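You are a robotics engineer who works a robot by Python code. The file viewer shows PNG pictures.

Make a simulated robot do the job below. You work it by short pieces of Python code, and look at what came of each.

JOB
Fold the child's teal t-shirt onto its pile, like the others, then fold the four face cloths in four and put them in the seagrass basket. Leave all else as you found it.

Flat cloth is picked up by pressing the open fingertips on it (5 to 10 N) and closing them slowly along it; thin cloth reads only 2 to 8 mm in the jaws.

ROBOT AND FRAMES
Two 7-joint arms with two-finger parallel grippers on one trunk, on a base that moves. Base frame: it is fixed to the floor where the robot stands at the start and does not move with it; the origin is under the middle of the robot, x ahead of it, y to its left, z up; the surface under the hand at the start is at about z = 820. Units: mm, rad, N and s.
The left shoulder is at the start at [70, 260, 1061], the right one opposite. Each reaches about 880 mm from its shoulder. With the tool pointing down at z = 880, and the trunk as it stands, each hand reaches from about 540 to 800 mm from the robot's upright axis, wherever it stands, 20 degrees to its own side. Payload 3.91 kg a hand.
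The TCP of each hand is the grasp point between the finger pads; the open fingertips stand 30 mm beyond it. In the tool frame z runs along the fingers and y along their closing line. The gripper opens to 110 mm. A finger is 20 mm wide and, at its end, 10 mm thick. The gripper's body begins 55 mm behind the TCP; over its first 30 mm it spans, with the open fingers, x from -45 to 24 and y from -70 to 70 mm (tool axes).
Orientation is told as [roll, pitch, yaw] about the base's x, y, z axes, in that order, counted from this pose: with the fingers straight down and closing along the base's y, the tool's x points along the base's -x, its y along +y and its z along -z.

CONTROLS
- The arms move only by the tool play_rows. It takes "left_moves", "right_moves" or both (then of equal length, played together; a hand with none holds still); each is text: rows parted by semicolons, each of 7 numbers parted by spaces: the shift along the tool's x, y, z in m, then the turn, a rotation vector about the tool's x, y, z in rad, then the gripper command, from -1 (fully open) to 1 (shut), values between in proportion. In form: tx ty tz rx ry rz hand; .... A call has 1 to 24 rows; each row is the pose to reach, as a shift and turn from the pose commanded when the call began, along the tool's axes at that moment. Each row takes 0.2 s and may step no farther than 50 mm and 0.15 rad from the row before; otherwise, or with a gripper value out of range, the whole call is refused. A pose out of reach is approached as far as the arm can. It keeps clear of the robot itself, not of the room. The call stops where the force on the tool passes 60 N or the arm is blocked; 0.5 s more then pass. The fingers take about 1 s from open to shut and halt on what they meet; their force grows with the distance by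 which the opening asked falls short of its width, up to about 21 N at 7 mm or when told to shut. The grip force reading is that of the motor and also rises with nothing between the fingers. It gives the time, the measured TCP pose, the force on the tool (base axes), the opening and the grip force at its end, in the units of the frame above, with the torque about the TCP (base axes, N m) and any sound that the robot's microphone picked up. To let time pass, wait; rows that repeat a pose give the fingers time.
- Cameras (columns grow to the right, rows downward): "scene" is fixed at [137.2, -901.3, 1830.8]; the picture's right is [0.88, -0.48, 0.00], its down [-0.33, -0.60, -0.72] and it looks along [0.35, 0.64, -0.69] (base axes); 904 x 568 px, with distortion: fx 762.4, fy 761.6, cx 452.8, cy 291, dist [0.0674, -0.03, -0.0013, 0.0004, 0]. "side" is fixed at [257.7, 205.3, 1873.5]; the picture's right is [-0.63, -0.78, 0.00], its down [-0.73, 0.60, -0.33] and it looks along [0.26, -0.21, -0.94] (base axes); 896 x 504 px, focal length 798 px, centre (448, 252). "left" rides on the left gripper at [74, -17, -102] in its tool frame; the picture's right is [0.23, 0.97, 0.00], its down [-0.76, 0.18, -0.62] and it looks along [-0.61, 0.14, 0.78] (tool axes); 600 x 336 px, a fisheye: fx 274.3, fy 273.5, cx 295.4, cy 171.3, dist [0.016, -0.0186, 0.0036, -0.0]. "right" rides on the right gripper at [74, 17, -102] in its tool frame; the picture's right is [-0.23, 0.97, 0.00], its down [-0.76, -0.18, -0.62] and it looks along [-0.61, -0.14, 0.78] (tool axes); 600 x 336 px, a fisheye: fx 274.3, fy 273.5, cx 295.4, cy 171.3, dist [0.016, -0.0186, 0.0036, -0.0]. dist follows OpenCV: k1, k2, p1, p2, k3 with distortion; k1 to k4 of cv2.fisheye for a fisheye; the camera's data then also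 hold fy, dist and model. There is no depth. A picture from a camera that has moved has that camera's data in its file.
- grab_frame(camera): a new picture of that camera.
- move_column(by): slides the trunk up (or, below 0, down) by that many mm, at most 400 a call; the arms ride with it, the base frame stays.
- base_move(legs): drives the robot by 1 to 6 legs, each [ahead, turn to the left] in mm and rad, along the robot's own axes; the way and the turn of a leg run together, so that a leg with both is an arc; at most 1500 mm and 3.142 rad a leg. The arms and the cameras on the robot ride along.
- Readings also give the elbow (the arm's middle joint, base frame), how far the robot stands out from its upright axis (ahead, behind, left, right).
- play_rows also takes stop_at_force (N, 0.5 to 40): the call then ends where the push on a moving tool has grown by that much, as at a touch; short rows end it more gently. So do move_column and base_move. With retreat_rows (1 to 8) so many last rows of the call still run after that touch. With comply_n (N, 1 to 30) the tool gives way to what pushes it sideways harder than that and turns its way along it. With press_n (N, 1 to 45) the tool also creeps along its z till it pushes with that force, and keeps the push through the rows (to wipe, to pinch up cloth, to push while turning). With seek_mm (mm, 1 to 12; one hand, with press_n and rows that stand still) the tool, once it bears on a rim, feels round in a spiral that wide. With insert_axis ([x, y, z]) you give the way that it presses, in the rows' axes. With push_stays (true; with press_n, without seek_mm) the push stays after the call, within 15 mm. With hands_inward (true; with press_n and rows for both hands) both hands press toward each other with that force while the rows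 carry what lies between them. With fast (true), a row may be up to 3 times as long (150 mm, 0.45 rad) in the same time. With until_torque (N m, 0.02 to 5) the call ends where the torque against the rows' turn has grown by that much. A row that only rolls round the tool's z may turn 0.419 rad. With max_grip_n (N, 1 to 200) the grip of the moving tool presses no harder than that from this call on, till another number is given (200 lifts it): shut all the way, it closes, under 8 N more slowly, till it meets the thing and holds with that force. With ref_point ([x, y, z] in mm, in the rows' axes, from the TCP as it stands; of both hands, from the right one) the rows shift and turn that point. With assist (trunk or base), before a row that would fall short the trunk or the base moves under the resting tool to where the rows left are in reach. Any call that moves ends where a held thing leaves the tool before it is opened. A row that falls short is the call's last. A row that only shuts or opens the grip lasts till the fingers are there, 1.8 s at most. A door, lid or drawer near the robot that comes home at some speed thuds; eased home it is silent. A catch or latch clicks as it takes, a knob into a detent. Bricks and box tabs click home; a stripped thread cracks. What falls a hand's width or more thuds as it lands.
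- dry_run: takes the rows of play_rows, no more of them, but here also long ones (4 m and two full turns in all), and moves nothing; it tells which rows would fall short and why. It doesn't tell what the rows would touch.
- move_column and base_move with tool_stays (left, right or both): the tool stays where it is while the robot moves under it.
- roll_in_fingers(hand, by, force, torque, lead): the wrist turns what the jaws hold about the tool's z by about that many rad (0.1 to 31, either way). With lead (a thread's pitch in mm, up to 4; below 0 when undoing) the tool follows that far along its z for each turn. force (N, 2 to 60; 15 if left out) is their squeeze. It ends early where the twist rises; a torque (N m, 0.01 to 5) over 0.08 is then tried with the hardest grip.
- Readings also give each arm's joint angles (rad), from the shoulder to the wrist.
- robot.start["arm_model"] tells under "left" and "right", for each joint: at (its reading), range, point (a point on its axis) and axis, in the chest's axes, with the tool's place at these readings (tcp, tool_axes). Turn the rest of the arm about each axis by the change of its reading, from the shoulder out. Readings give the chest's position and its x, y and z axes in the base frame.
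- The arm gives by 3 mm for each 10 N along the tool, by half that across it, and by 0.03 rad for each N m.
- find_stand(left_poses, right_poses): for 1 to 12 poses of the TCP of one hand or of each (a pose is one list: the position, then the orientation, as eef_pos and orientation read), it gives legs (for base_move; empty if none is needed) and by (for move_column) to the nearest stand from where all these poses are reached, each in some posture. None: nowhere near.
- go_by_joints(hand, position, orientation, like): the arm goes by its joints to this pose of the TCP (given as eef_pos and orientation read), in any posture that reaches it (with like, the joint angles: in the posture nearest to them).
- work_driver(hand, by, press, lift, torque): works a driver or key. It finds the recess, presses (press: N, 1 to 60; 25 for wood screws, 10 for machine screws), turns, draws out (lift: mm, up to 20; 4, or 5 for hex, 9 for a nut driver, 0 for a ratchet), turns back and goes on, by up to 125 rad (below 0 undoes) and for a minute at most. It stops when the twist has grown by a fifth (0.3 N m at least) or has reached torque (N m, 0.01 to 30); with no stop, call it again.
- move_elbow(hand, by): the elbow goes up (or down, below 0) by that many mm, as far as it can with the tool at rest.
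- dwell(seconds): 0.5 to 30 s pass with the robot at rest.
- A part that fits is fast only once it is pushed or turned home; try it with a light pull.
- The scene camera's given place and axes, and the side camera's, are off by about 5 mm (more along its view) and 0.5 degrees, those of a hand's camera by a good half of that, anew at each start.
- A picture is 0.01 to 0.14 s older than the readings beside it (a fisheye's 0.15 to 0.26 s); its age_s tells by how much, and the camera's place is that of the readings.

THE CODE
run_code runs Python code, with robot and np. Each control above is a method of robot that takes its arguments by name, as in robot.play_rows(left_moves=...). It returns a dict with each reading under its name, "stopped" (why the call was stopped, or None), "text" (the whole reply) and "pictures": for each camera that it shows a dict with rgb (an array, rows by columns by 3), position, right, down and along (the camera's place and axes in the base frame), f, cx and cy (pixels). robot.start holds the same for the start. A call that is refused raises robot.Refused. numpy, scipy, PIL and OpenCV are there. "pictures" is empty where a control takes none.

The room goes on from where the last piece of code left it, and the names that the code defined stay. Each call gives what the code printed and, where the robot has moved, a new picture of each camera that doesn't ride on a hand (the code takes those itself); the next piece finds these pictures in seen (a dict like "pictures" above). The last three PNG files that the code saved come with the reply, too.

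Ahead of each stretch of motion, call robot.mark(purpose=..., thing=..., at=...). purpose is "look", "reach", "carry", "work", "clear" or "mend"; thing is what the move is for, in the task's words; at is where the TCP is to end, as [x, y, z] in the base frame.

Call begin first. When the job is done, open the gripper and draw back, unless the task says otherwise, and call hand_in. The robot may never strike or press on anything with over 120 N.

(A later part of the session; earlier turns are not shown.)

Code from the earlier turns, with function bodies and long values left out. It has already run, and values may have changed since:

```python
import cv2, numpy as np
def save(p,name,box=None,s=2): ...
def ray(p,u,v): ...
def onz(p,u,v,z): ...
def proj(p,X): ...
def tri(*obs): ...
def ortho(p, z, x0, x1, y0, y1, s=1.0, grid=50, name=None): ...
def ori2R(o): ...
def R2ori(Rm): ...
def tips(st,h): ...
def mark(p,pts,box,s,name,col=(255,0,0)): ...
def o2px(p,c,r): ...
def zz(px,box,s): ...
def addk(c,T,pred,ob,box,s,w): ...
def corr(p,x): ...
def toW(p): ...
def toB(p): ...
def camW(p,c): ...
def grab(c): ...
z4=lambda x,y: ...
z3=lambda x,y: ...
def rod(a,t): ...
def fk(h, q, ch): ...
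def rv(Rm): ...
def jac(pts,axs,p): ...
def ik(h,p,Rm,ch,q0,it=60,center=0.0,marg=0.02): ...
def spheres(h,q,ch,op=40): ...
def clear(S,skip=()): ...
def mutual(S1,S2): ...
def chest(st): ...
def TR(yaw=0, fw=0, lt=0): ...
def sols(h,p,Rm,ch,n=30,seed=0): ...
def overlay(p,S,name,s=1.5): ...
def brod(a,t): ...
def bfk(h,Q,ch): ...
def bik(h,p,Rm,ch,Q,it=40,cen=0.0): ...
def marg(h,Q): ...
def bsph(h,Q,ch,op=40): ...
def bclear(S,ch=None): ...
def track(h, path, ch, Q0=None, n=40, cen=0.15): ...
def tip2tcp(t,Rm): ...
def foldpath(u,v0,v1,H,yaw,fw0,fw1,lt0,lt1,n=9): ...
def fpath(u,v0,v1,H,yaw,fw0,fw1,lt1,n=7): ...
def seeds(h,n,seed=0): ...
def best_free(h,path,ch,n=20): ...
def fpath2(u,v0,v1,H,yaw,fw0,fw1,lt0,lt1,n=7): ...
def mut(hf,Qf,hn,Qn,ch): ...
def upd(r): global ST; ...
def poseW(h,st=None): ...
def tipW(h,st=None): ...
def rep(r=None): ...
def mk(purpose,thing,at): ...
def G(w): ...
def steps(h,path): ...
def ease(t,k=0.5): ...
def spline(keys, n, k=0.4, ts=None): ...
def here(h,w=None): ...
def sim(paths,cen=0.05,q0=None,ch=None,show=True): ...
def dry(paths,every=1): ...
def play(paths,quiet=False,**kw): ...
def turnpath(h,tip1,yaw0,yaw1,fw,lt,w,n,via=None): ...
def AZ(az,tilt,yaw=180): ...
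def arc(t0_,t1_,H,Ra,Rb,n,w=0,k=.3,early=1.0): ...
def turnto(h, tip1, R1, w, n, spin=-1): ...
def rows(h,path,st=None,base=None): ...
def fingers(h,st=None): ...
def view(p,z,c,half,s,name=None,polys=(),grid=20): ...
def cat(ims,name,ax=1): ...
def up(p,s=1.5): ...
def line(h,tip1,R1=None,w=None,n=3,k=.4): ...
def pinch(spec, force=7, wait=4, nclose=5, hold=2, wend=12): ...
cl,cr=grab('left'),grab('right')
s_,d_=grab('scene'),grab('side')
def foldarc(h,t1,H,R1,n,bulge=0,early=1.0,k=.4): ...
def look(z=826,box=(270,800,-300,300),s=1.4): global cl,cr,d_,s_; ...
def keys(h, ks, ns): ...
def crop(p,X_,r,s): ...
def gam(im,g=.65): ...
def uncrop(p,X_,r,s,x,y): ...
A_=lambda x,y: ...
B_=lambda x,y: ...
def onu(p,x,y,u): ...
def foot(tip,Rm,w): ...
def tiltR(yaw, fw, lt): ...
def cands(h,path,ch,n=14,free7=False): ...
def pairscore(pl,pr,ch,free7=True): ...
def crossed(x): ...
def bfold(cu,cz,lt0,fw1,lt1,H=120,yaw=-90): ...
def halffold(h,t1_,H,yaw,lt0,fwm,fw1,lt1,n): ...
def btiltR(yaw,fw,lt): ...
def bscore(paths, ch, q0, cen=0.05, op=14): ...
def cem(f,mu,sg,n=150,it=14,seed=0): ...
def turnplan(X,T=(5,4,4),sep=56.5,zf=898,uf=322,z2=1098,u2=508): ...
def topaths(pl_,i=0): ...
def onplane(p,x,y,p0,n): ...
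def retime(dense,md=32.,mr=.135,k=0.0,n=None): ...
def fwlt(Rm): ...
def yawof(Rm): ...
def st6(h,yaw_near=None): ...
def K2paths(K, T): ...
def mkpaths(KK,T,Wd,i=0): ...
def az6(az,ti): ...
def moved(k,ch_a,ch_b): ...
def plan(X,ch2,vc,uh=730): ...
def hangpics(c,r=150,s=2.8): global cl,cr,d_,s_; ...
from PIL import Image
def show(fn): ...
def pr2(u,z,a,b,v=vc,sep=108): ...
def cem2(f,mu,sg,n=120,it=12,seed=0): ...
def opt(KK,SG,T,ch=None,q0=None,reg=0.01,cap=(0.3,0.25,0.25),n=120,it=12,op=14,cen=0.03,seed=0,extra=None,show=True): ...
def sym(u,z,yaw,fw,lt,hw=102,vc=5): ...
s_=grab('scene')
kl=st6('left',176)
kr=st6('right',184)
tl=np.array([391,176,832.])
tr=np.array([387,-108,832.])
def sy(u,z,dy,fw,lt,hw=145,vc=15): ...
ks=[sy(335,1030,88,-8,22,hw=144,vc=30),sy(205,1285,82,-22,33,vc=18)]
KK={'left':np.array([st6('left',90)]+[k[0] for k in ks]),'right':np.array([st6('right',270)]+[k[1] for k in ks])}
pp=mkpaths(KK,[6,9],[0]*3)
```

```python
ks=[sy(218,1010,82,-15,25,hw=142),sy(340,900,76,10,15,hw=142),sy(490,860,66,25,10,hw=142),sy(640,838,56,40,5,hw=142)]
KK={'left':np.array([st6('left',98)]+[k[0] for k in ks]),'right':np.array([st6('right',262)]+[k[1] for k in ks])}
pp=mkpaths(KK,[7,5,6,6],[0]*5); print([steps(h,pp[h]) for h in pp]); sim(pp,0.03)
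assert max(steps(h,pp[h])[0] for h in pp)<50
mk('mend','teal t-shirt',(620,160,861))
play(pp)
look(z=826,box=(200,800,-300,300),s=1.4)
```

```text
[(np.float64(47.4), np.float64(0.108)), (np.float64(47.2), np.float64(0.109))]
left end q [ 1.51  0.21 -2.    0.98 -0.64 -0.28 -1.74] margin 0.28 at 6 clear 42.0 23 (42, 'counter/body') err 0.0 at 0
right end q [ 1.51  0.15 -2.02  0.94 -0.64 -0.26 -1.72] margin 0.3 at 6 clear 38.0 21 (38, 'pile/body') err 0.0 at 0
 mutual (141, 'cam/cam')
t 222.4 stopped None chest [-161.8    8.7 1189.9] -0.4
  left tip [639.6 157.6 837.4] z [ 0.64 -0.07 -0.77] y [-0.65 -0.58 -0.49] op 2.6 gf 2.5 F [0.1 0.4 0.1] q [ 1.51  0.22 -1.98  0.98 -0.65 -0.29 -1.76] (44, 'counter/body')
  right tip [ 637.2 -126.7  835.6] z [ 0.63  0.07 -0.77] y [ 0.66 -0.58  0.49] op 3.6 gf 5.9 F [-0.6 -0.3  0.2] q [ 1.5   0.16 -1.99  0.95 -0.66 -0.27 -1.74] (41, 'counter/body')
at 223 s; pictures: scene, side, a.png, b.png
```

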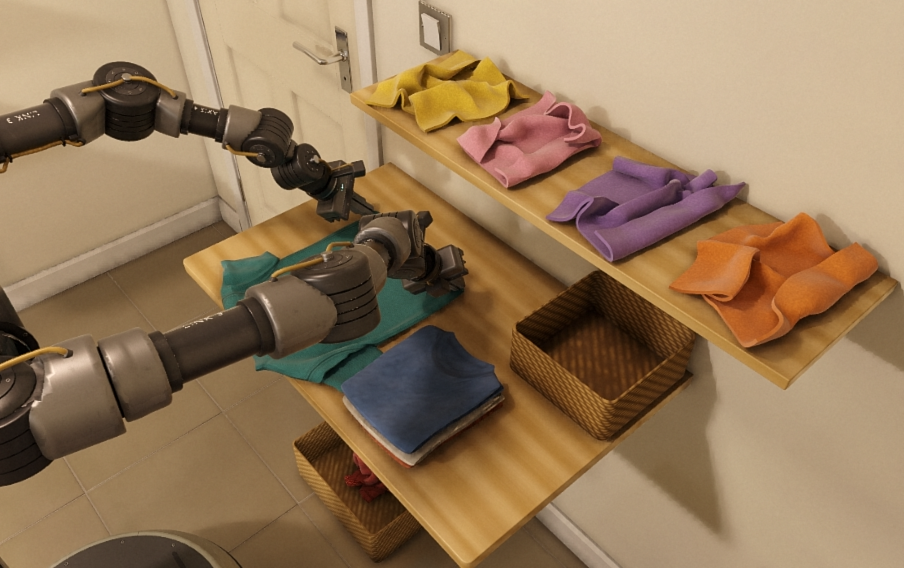

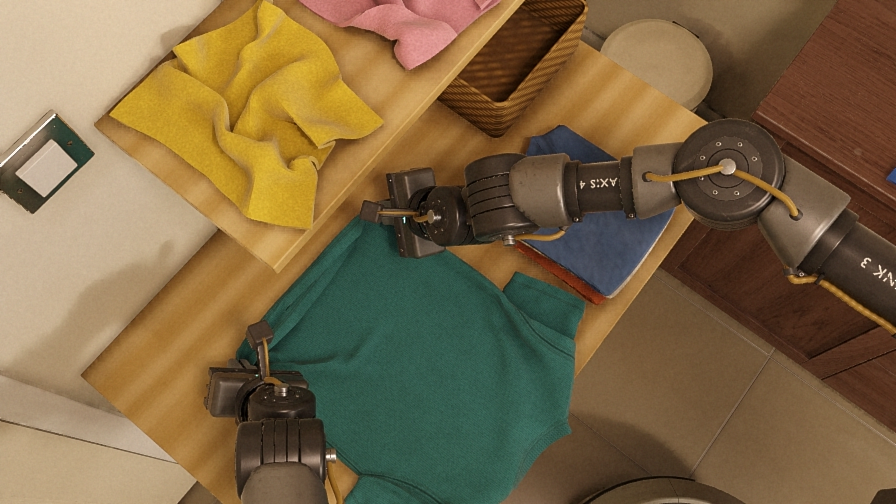

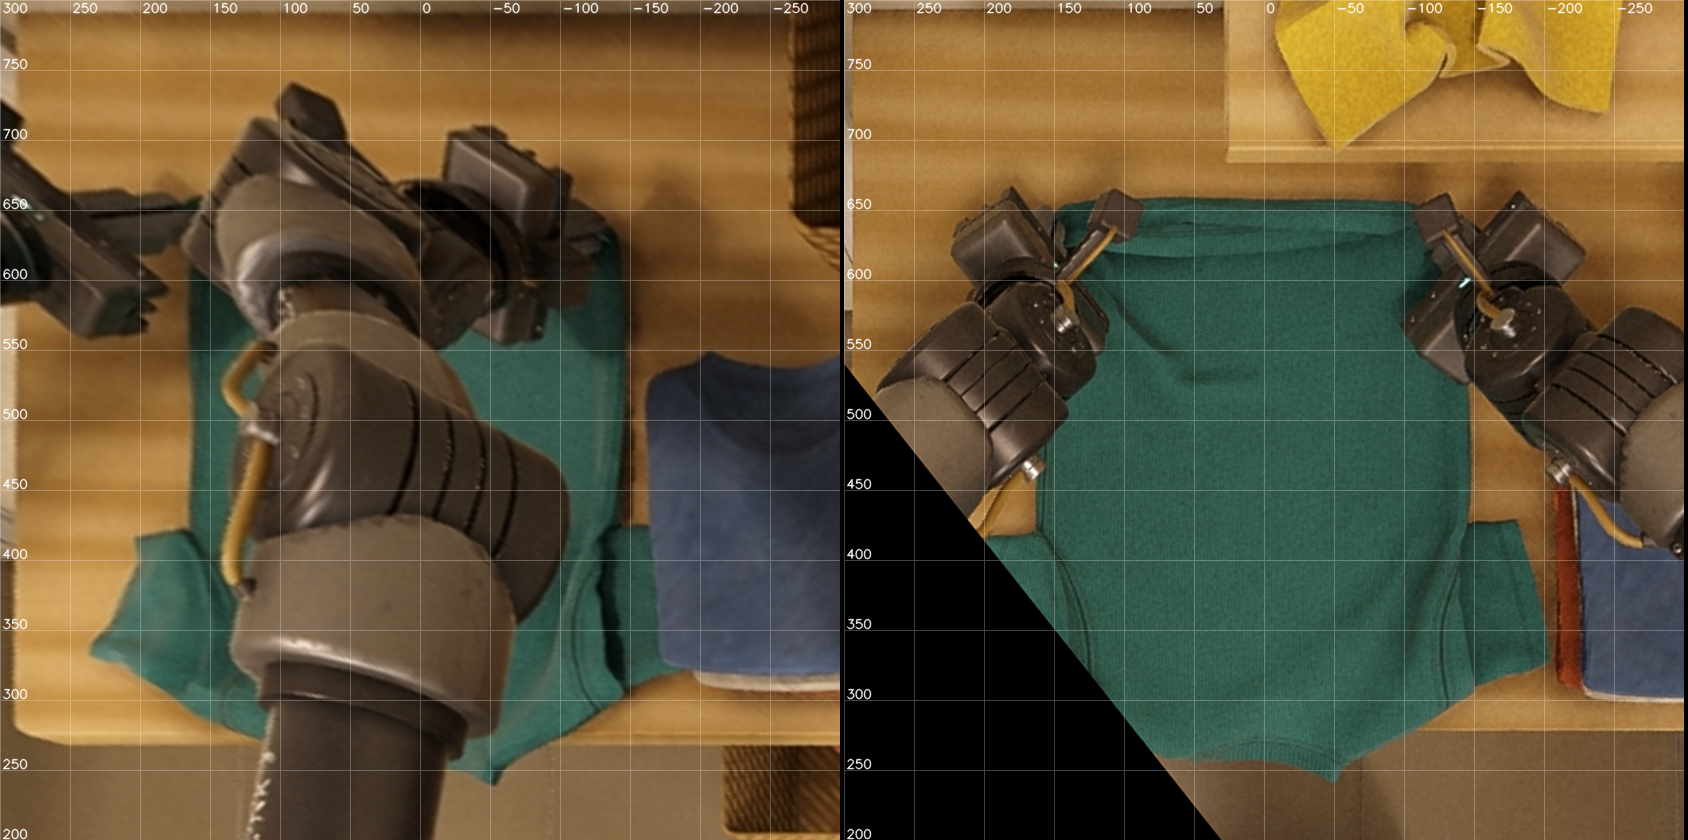

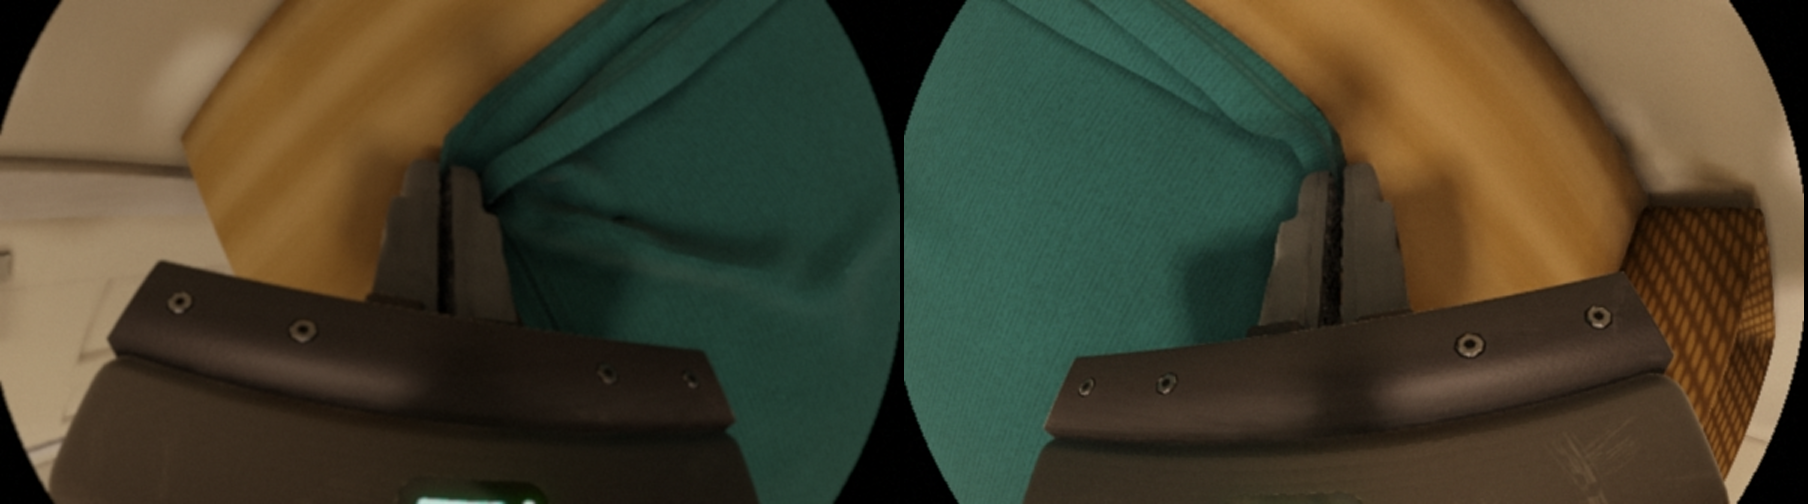

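```python
ks=[sy(646,866,5,36,10,hw=128,vc=12),sy(650,882,-42,30,20,hw=88,vc=10),sy(652,848,-82,26,26,hw=48,vc=9)]
KK={'left':[st6('left',124)]+[k[0] for k in ks],'right':[st6('right',236)]+[k[1] for k in ks]}
sg=[[0]*6]+[[0,0,0,4,5,4]]*3
K1,qe=opt(KK,{'left':sg,'right':sg},[4,4,4],cap=(0.3,0.25,0.25),it=8)
pp=mkpaths(K1,[8,7,8],[0]*4); print([steps(h,pp[h]) for h in pp]); sim(pp,0.03); dry(pp)
```

```text
score -0.003 [[0.33 0.54 0.39 0.28 0.83]]
left [[640, 158, 837, 124, 40, -5], [646, 140, 866, 177, 38, -11], [650, 98, 882, 224, 28, -22], [652, 57, 848, 260, 27, -24]] endq [ 1.44 -0.14 -2.25  0.23 -0.52  0.59  0.77]
right [[637, -127, 836, 236, 39, 5], [646, -116, 866, 186, 35, 9], [650, -78, 882, 135, 35, 21], [652, -39, 848, 99, 34, 27]] endq [ 1.32 -0.07 -1.    0.23 -0.81 -0.2  -0.24]
[(np.float64(8.8), np.float64(0.144)), (np.float64(8.6), np.float64(0.149))]
left end q [ 1.44 -0.14 -2.25  0.24 -0.52  0.59  0.78] margin 0.17 at 14 clear 47.0 0 (47, 'counter/body') err 0.1 at 14
right end q [ 1.32 -0.07 -1.    0.23 -0.81 -0.2  -0.24] margin 0.19 at 22 clear 28.0 10 (28, 'shelf/w5') err 0.0 at 22
 mutual (83, 'body/body')
dry: every row is in reach
at 223 s; pictures: scene, side
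```

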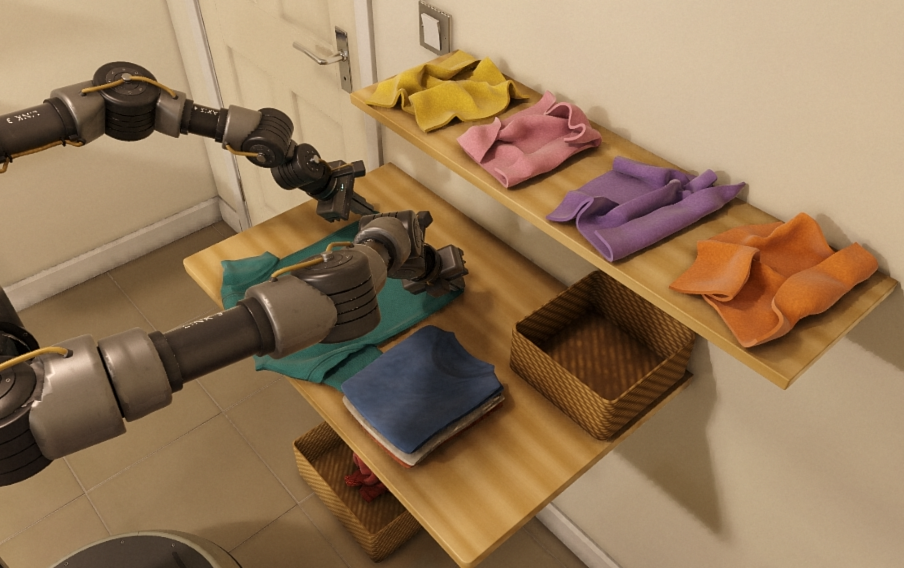

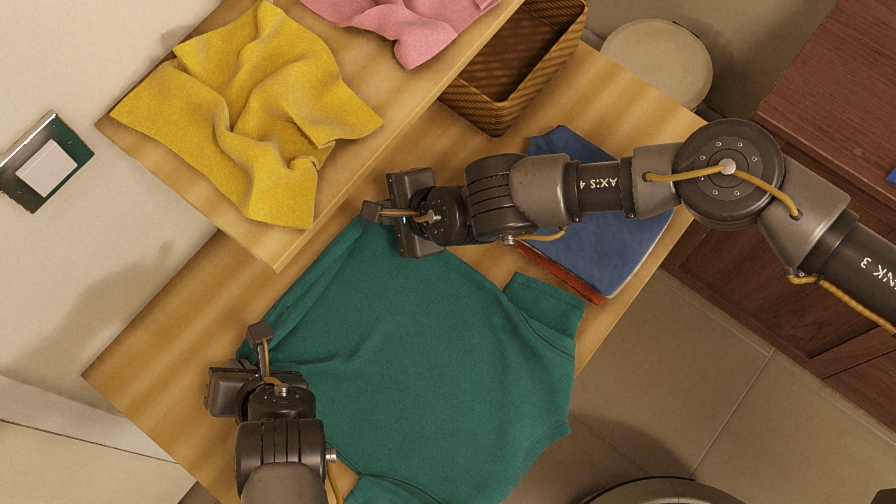

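```python
BC=np.array([[x,y,z] for x in (-45,24) for y in (-70,70) for z in (-85,-115)],float)
def lowz(tip,R): return (np.asarray(tip)+BC@R.T)[:,2].min()
ks=[sy(646,864,5,41,8,hw=128,vc=12),sy(650,880,-42,41,14,hw=88,vc=10),sy(652,850,-80,39,18,hw=48,vc=9)]
KK={'left':np.array([st6('left',124)]+[k[0] for k in ks]),'right':np.array([st6('right',236)]+[k[1] for k in ks])}
pp=mkpaths(KK,[8,7,8],[0]*4); print([steps(h,pp[h]) for h in pp]); sim(pp,0.03)
print([round(min(lowz(t,R) for t,R,w in pp[h])) for h in pp])
```

```text
[(np.float64(8.0), np.float64(0.129)), (np.float64(7.9), np.float64(0.129))]
left end q [ 1.2   0.06 -1.03  0.7  -0.73 -0.56 -0.13] margin 0.46 at 22 clear 46.0 0 (46, 'counter/body') err 0.0 at 22
right end q [ 1.21  0.03 -1.03  0.66 -0.72 -0.55 -0.16] margin 0.44 at 22 clear 46.0 0 (46, 'counter/body') err 0.0 at 22
 mutual (47, 'body/body')
[854, 853]
at 223 s; pictures: none, as the robot has not moved
```

```python
mk('work','teal t-shirt hem corners',(634,64,873))
play(pp)
look(z=828,box=(200,800,-300,300),s=1.4)
```

```text
t 228.8 stopped None chest [-162.6    8.2 1189.2] -0.4
  left tip [652.8  56.5 851. ] z [ 0.62 -0.25 -0.75] y [ 0.76 -0.08  0.65] op 2.6 gf 2.6 F [0.5 0.1 0.4] q [ 1.2   0.06 -1.01  0.71 -0.72 -0.57 -0.15] (55, 'counter/body')
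  right tip [652.5 -38.8 850. ] z [ 0.62  0.24 -0.75] y [-0.76 -0.08 -0.65] op 3.6 gf 6.0 F [-0.3 -0.7  0.1] q [ 1.22  0.04 -1.05  0.66 -0.71 -0.54 -0.14] (55, 'counter/body')
at 229 s; pictures: scene, side, a.png, b.png
```

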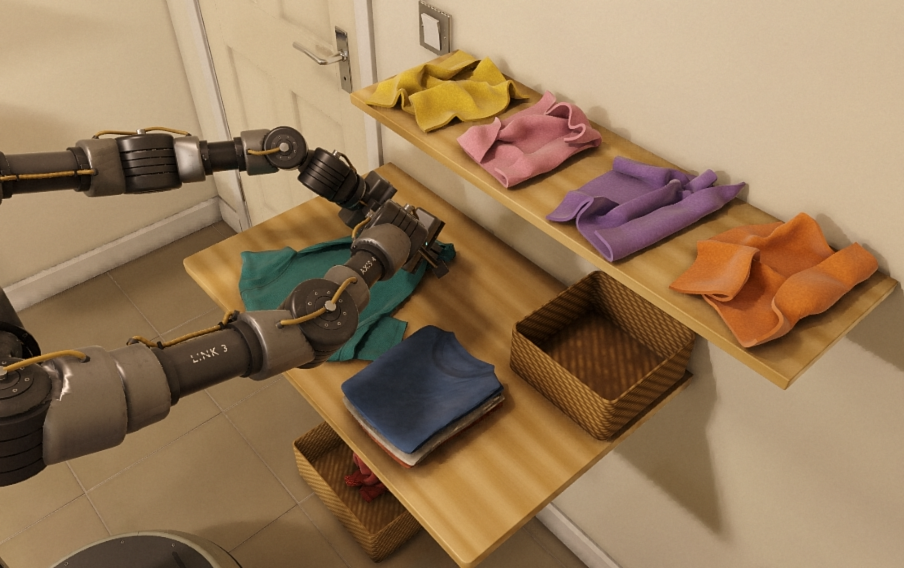

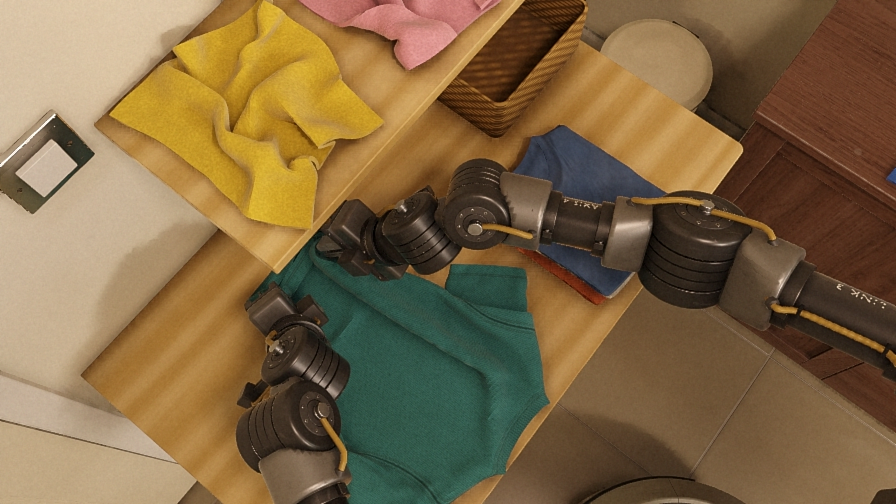

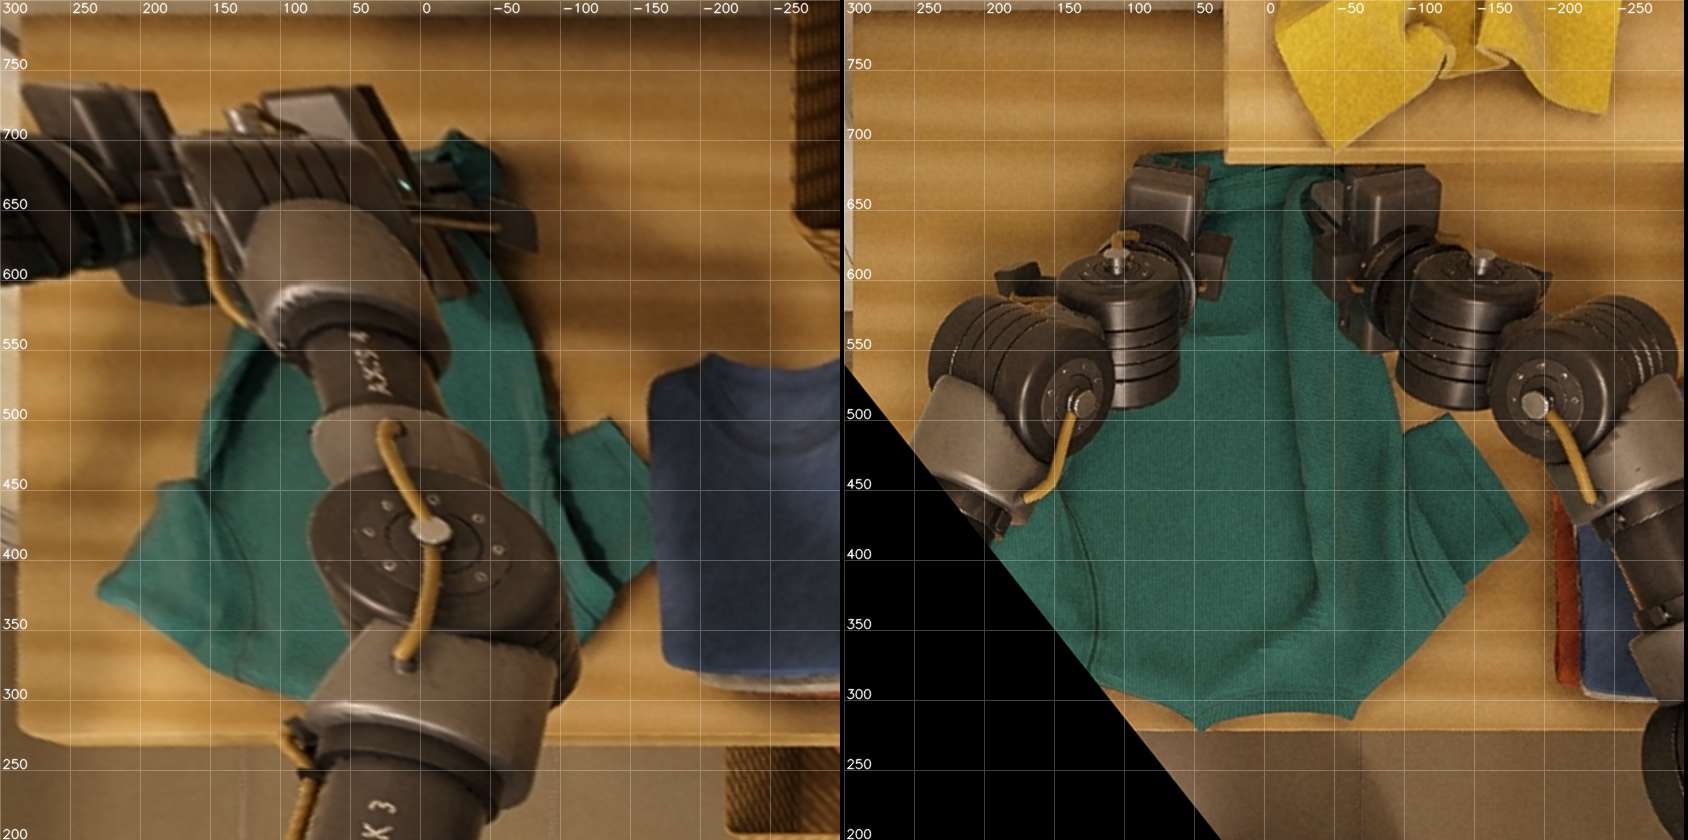

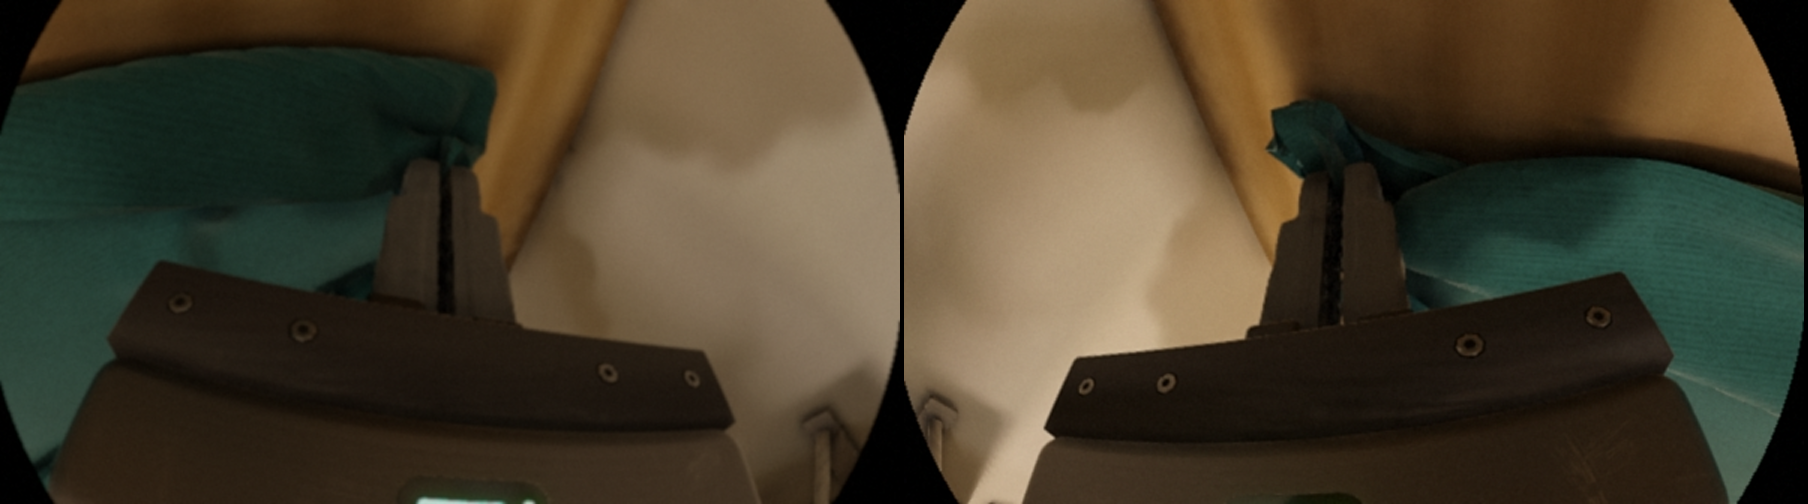

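```python
Image.fromarray(gam(d_['rgb'][190:500,230:570],0.55)).resize((1360,1240),Image.LANCZOS).save('a.png')
Image.fromarray(np.vstack([cv2.resize(gam(cl['rgb'][0:220,0:400],0.45),None,fx=3,fy=3,interpolation=cv2.INTER_CUBIC),cv2.resize(gam(cr['rgb'][40:260,200:600],0.45),None,fx=3,fy=3,interpolation=cv2.INTER_CUBIC)])).save('b.png')
Image.fromarray(gam(s_['rgb'][190:390,220:480],0.55)).resize((1300,1000),Image.LANCZOS).save('c.png')
```

```text
at 229 s; pictures: a.png, b.png, c.png
```

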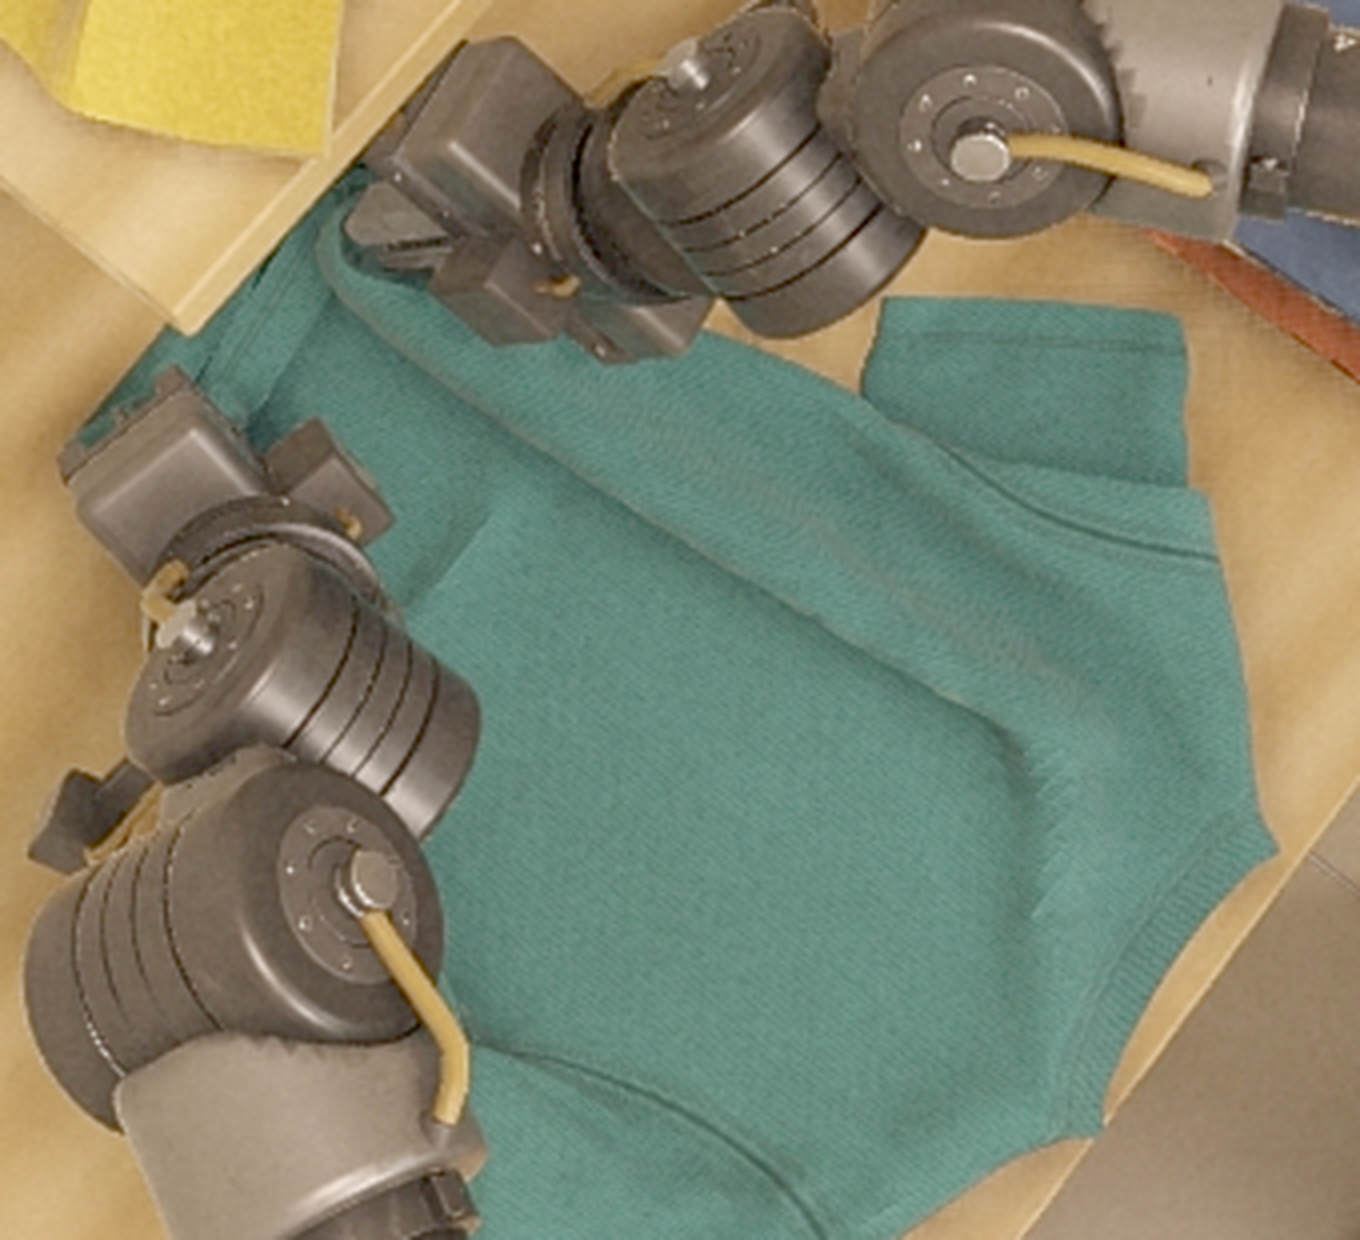

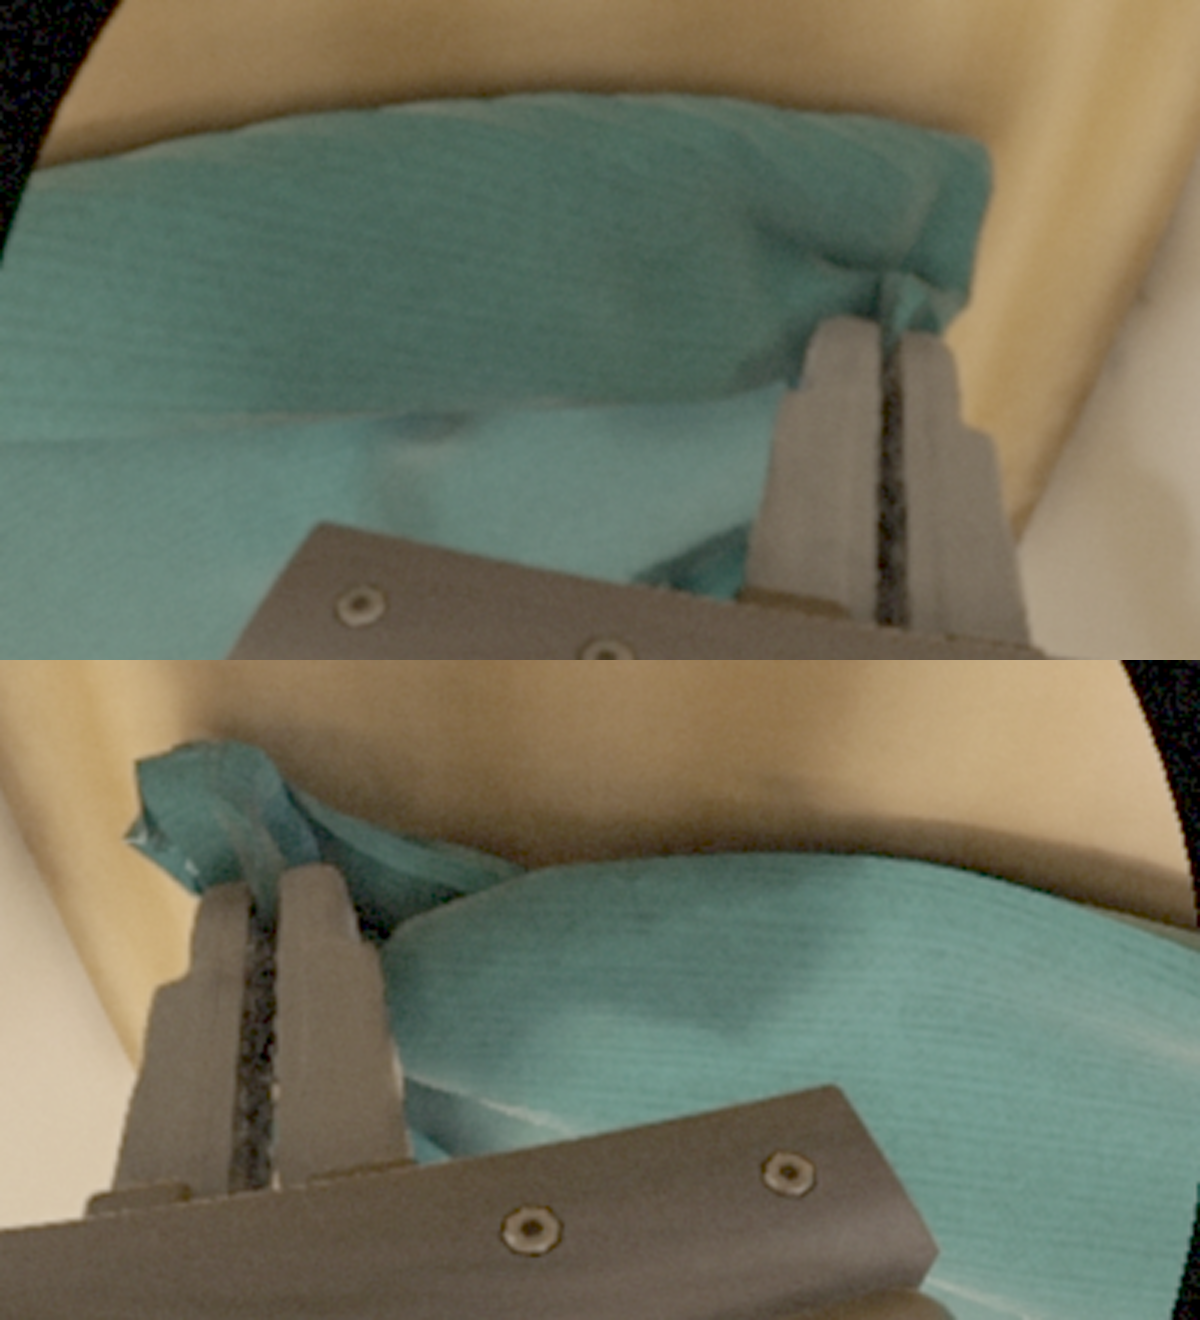

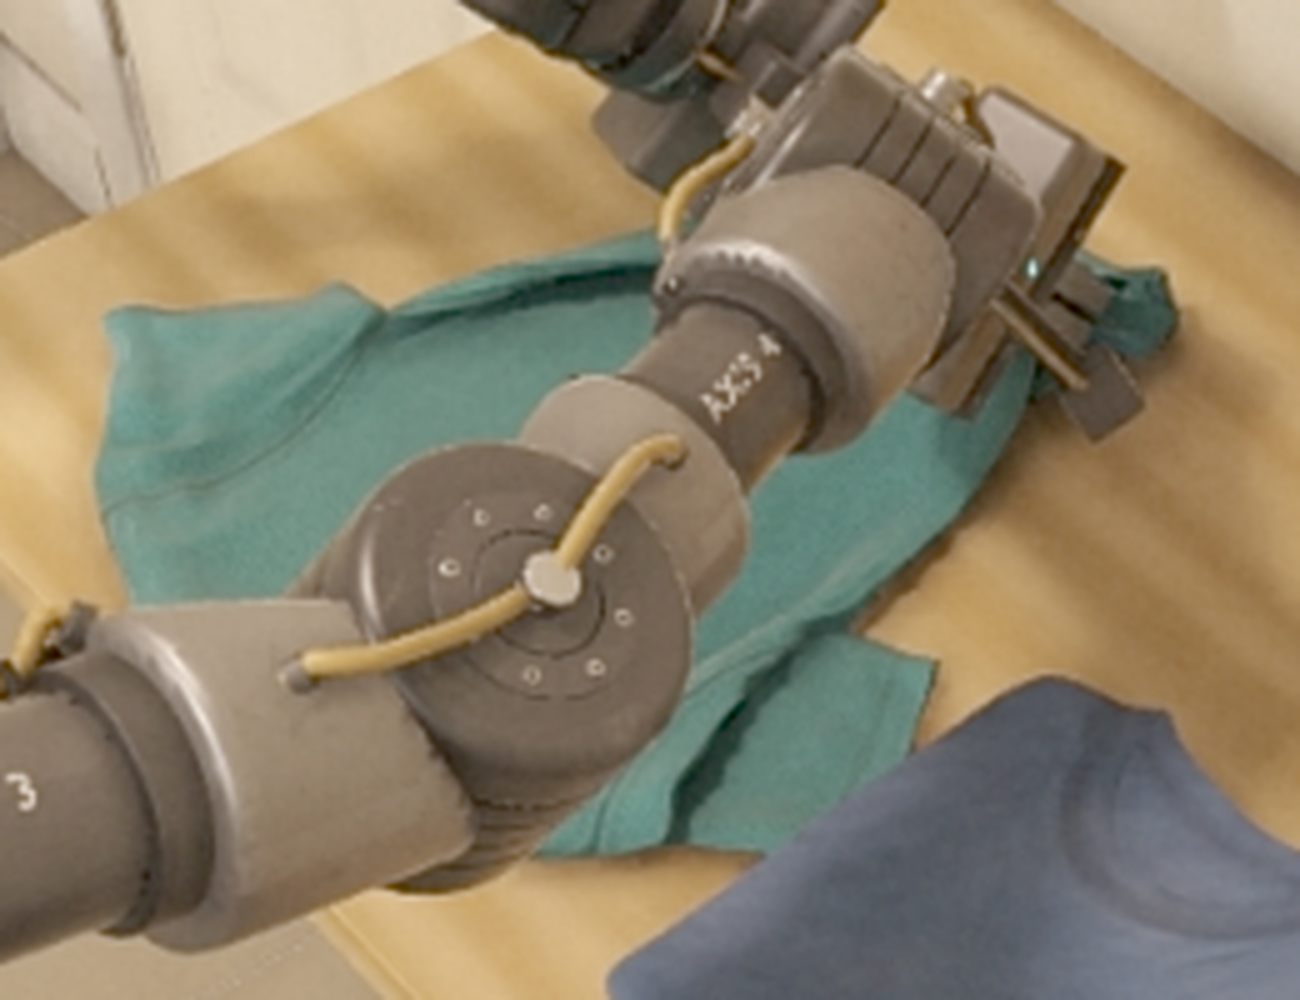

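```python
KK={'right':np.array([st6('right',100),[650,-75,878,145,41,14],[650,-118,868,195,40,8],[652,-136,850,240,38,5]],float)}
pp=mkpaths(KK,[7,7,7],[0]*4); print([steps(h,pp[h]) for h in pp]); sim(pp,0.03)
mk('mend','teal t-shirt hem corner',(634,-138,874))
play(pp)
look(z=828,box=(200,800,-300,300),s=1.4)
```

```text
[(np.float64(7.9), np.float64(0.133))]
right end q [ 1.53  0.13 -2.03  0.83 -0.67 -0.15 -1.82] margin 0.46 at 0 clear 45.0 15 (45, 'shelf/w5') err 0.0 at 0
t 233.7 stopped None chest [-162.7    8.3 1189.2] -0.4
  left tip [652.6  56.4 850.9] z [ 0.62 -0.25 -0.75] y [ 0.76 -0.08  0.65] op 2.6 gf 2.5 F [ 0.2 -0.   0.5] q [ 1.2   0.06 -1.01  0.71 -0.72 -0.57 -0.15] (56, 'counter/body')
  right tip [ 652.7 -135.9  851.1] z [ 0.61  0.07 -0.79] y [ 0.7  -0.52  0.5 ] op 3.5 gf 5.8 F [-0.3 -0.5  0.1] q [ 1.53  0.13 -2.01  0.83 -0.68 -0.15 -1.84] (46, 'shelf/w5')
at 234 s; pictures: scene, side, a.png, b.png
```

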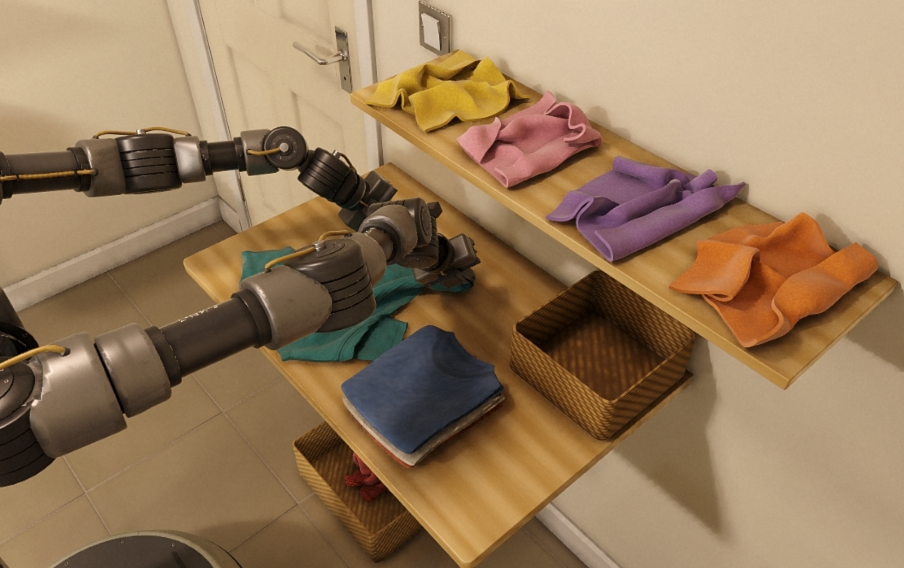

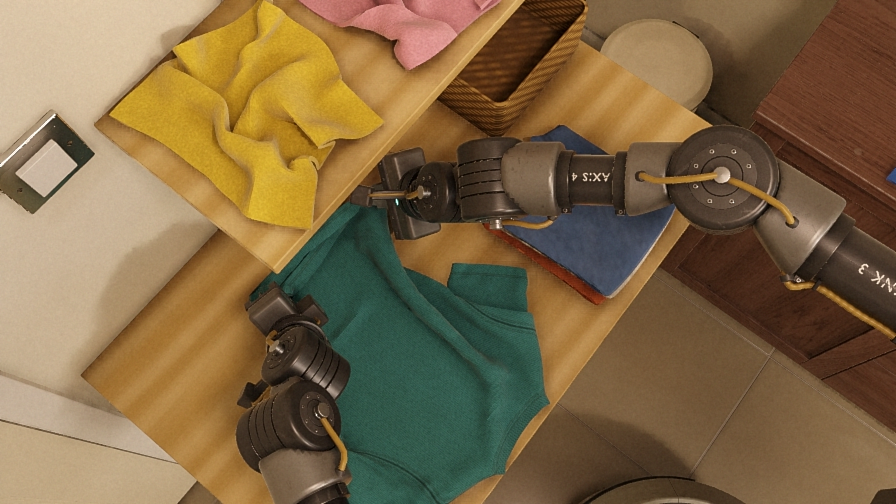

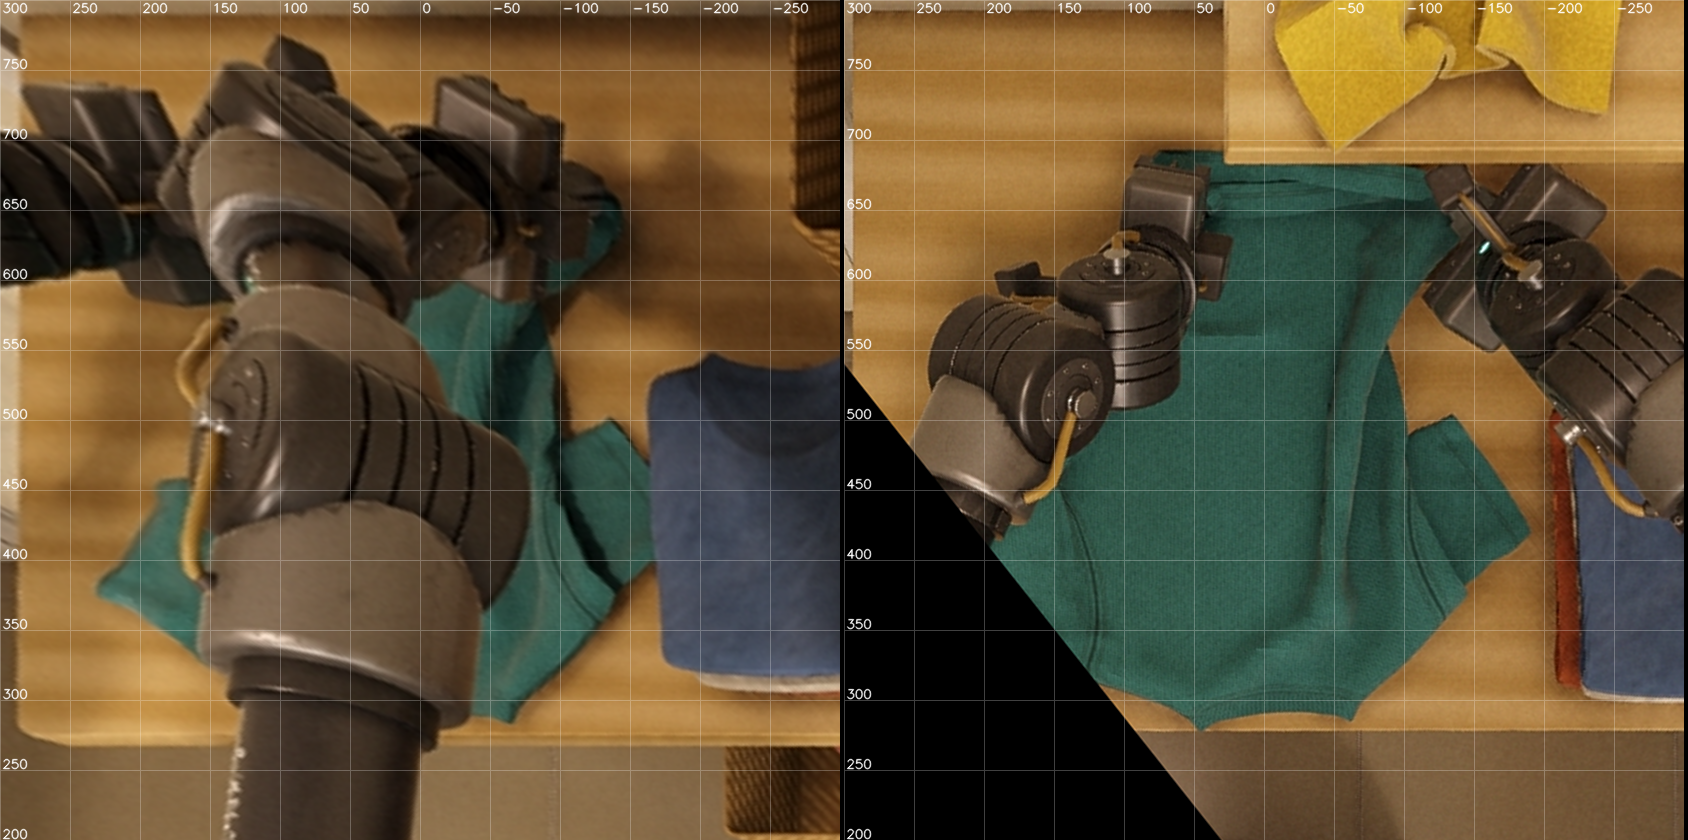

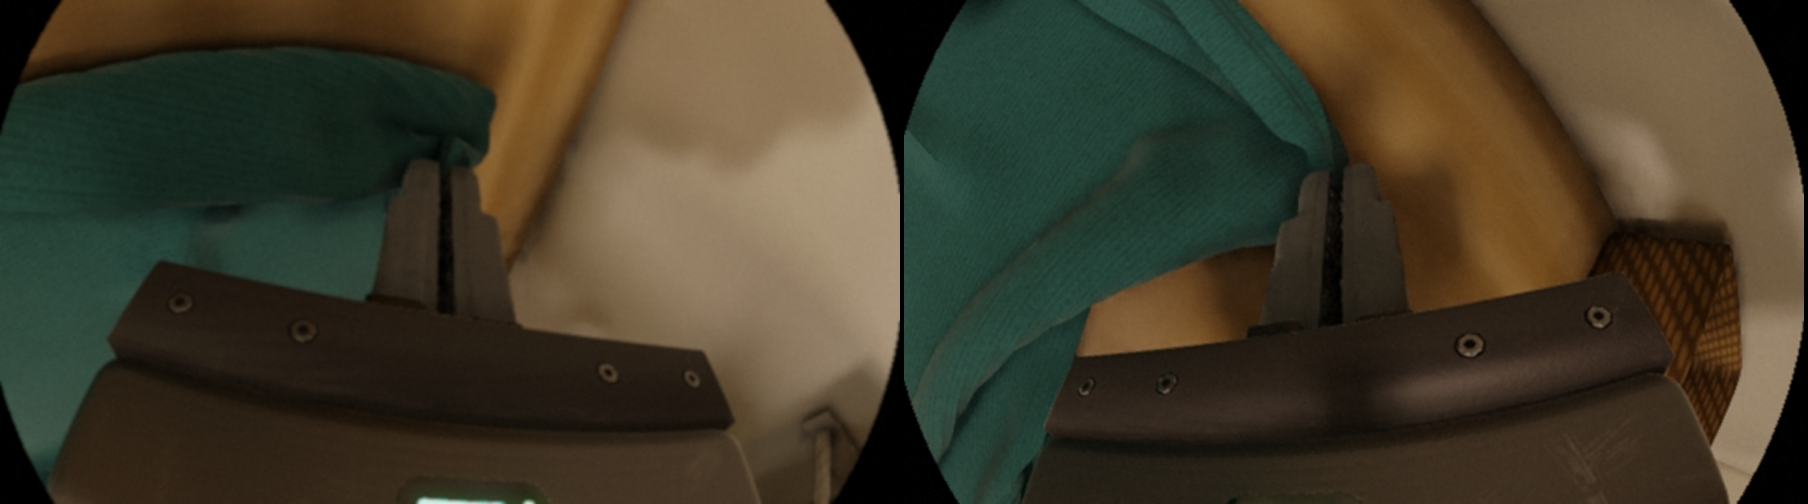

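```python
kl=st6('left',260); kr=st6('right',240)
KK={'left':np.array([kl,[652,56,840,260,38,-18],[652,54,842,260,38,-18],[640,62,872,254,37,-16],[540,140,905,205,25,-8],[410,190,888,156,8,0]],float),
    'right':np.array([kr,[655,-137,838,240,38,5],[676,-146,838,238,42,5],[672,-146,862,236,44,5],[560,-148,910,224,28,4],[448,-145,890,214,8,0]],float)}
T=[1,3,2,6,7]
pp=mkpaths(KK,T,[0,0,28,30,32,32])
for h in pp: pp[h]=[(t,R,(0 if i==0 else max(w,26))) for i,(t,R,w) in enumerate(pp[h])]
print([steps(h,pp[h]) for h in pp]); sim(pp,0.03); print([round(min(lowz(t,R) for t,R,w in pp[h])) for h in pp])
```

```text
[(np.float64(24.4), np.float64(0.173)), (np.float64(24.1), np.float64(0.073))]
left end q [ 1.63  0.44 -1.7   1.65 -1.42 -0.09 -0.77] margin 0.02 at 12 clear 47.0 0 (47, 'counter/body') err 0.0 at 2
right end q [ 1.69  0.29 -1.82  1.42 -1.31  0.02 -1.03] margin 0.15 at 18 clear 38.0 3 (38, 'counter/body') err 0.0 at 2
 mutual (98, 'body/cam')
[857, 845]
at 234 s; pictures: none, as the robot has not moved
```

```python
KK['left'][5,4]=0; KK['right'][5,4]=0
sg=[[0]*6]*4+[[0,0,0,8,8,8],[0,0,0,0,5,5]]
T=[1,3,2,7,8]
K1,qe=opt(KK,{'left':sg,'right':sg},T,cap=(0.35,0.25,0.3),it=6,n=60)
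pp=mkpaths(K1,T,[0,0,28,30,32,32])
for h in pp: pp[h]=[(t,R,(0 if i==0 else max(w,26))) for i,(t,R,w) in enumerate(pp[h])]
print([steps(h,pp[h]) for h in pp]); sim(pp,0.03); dry(pp)
```

```text
score -0.396 [[0.05 0.47 0.35 0.38 0.98]]
left [[653, 56, 851, 260, 40, -18], [652, 56, 840, 260, 38, -18], [652, 54, 842, 260, 38, -18], [640, 62, 872, 254, 37, -16], [540, 140, 905, 205, 35, -17], [410, 190, 888, 156, 1, 0]] endq [ 1.64  0.39 -1.72  1.5  -1.44  0.07 -0.88]
right [[653, -136, 851, 240, 38, 5], [655, -137, 838, 240, 38, 5], [676, -146, 838, 238, 42, 5], [672, -146, 862, 236, 44, 5], [560, -148, 910, 223, 31, 0], [448, -145, 890, 214, 5, 6]] endq [ 1.66  0.34 -1.77  1.39 -1.29  0.09 -1.11]
[(np.float64(21.3), np.float64(0.159)), (np.float64(20.5), np.float64(0.073))]
left end q [ 1.65  0.39 -1.73  1.5  -1.43  0.07 -0.88] margin 0.03 at 18 clear 47.0 0 (47, 'counter/body') err 0.0 at 2
right end q [ 1.67  0.34 -1.78  1.39 -1.28  0.09 -1.1 ] margin 0.19 at 20 clear 38.0 3 (38, 'counter/body') err 0.0 at 2
 mutual (98, 'body/cam')
dry: every row is in reach
at 234 s; pictures: scene, side
```

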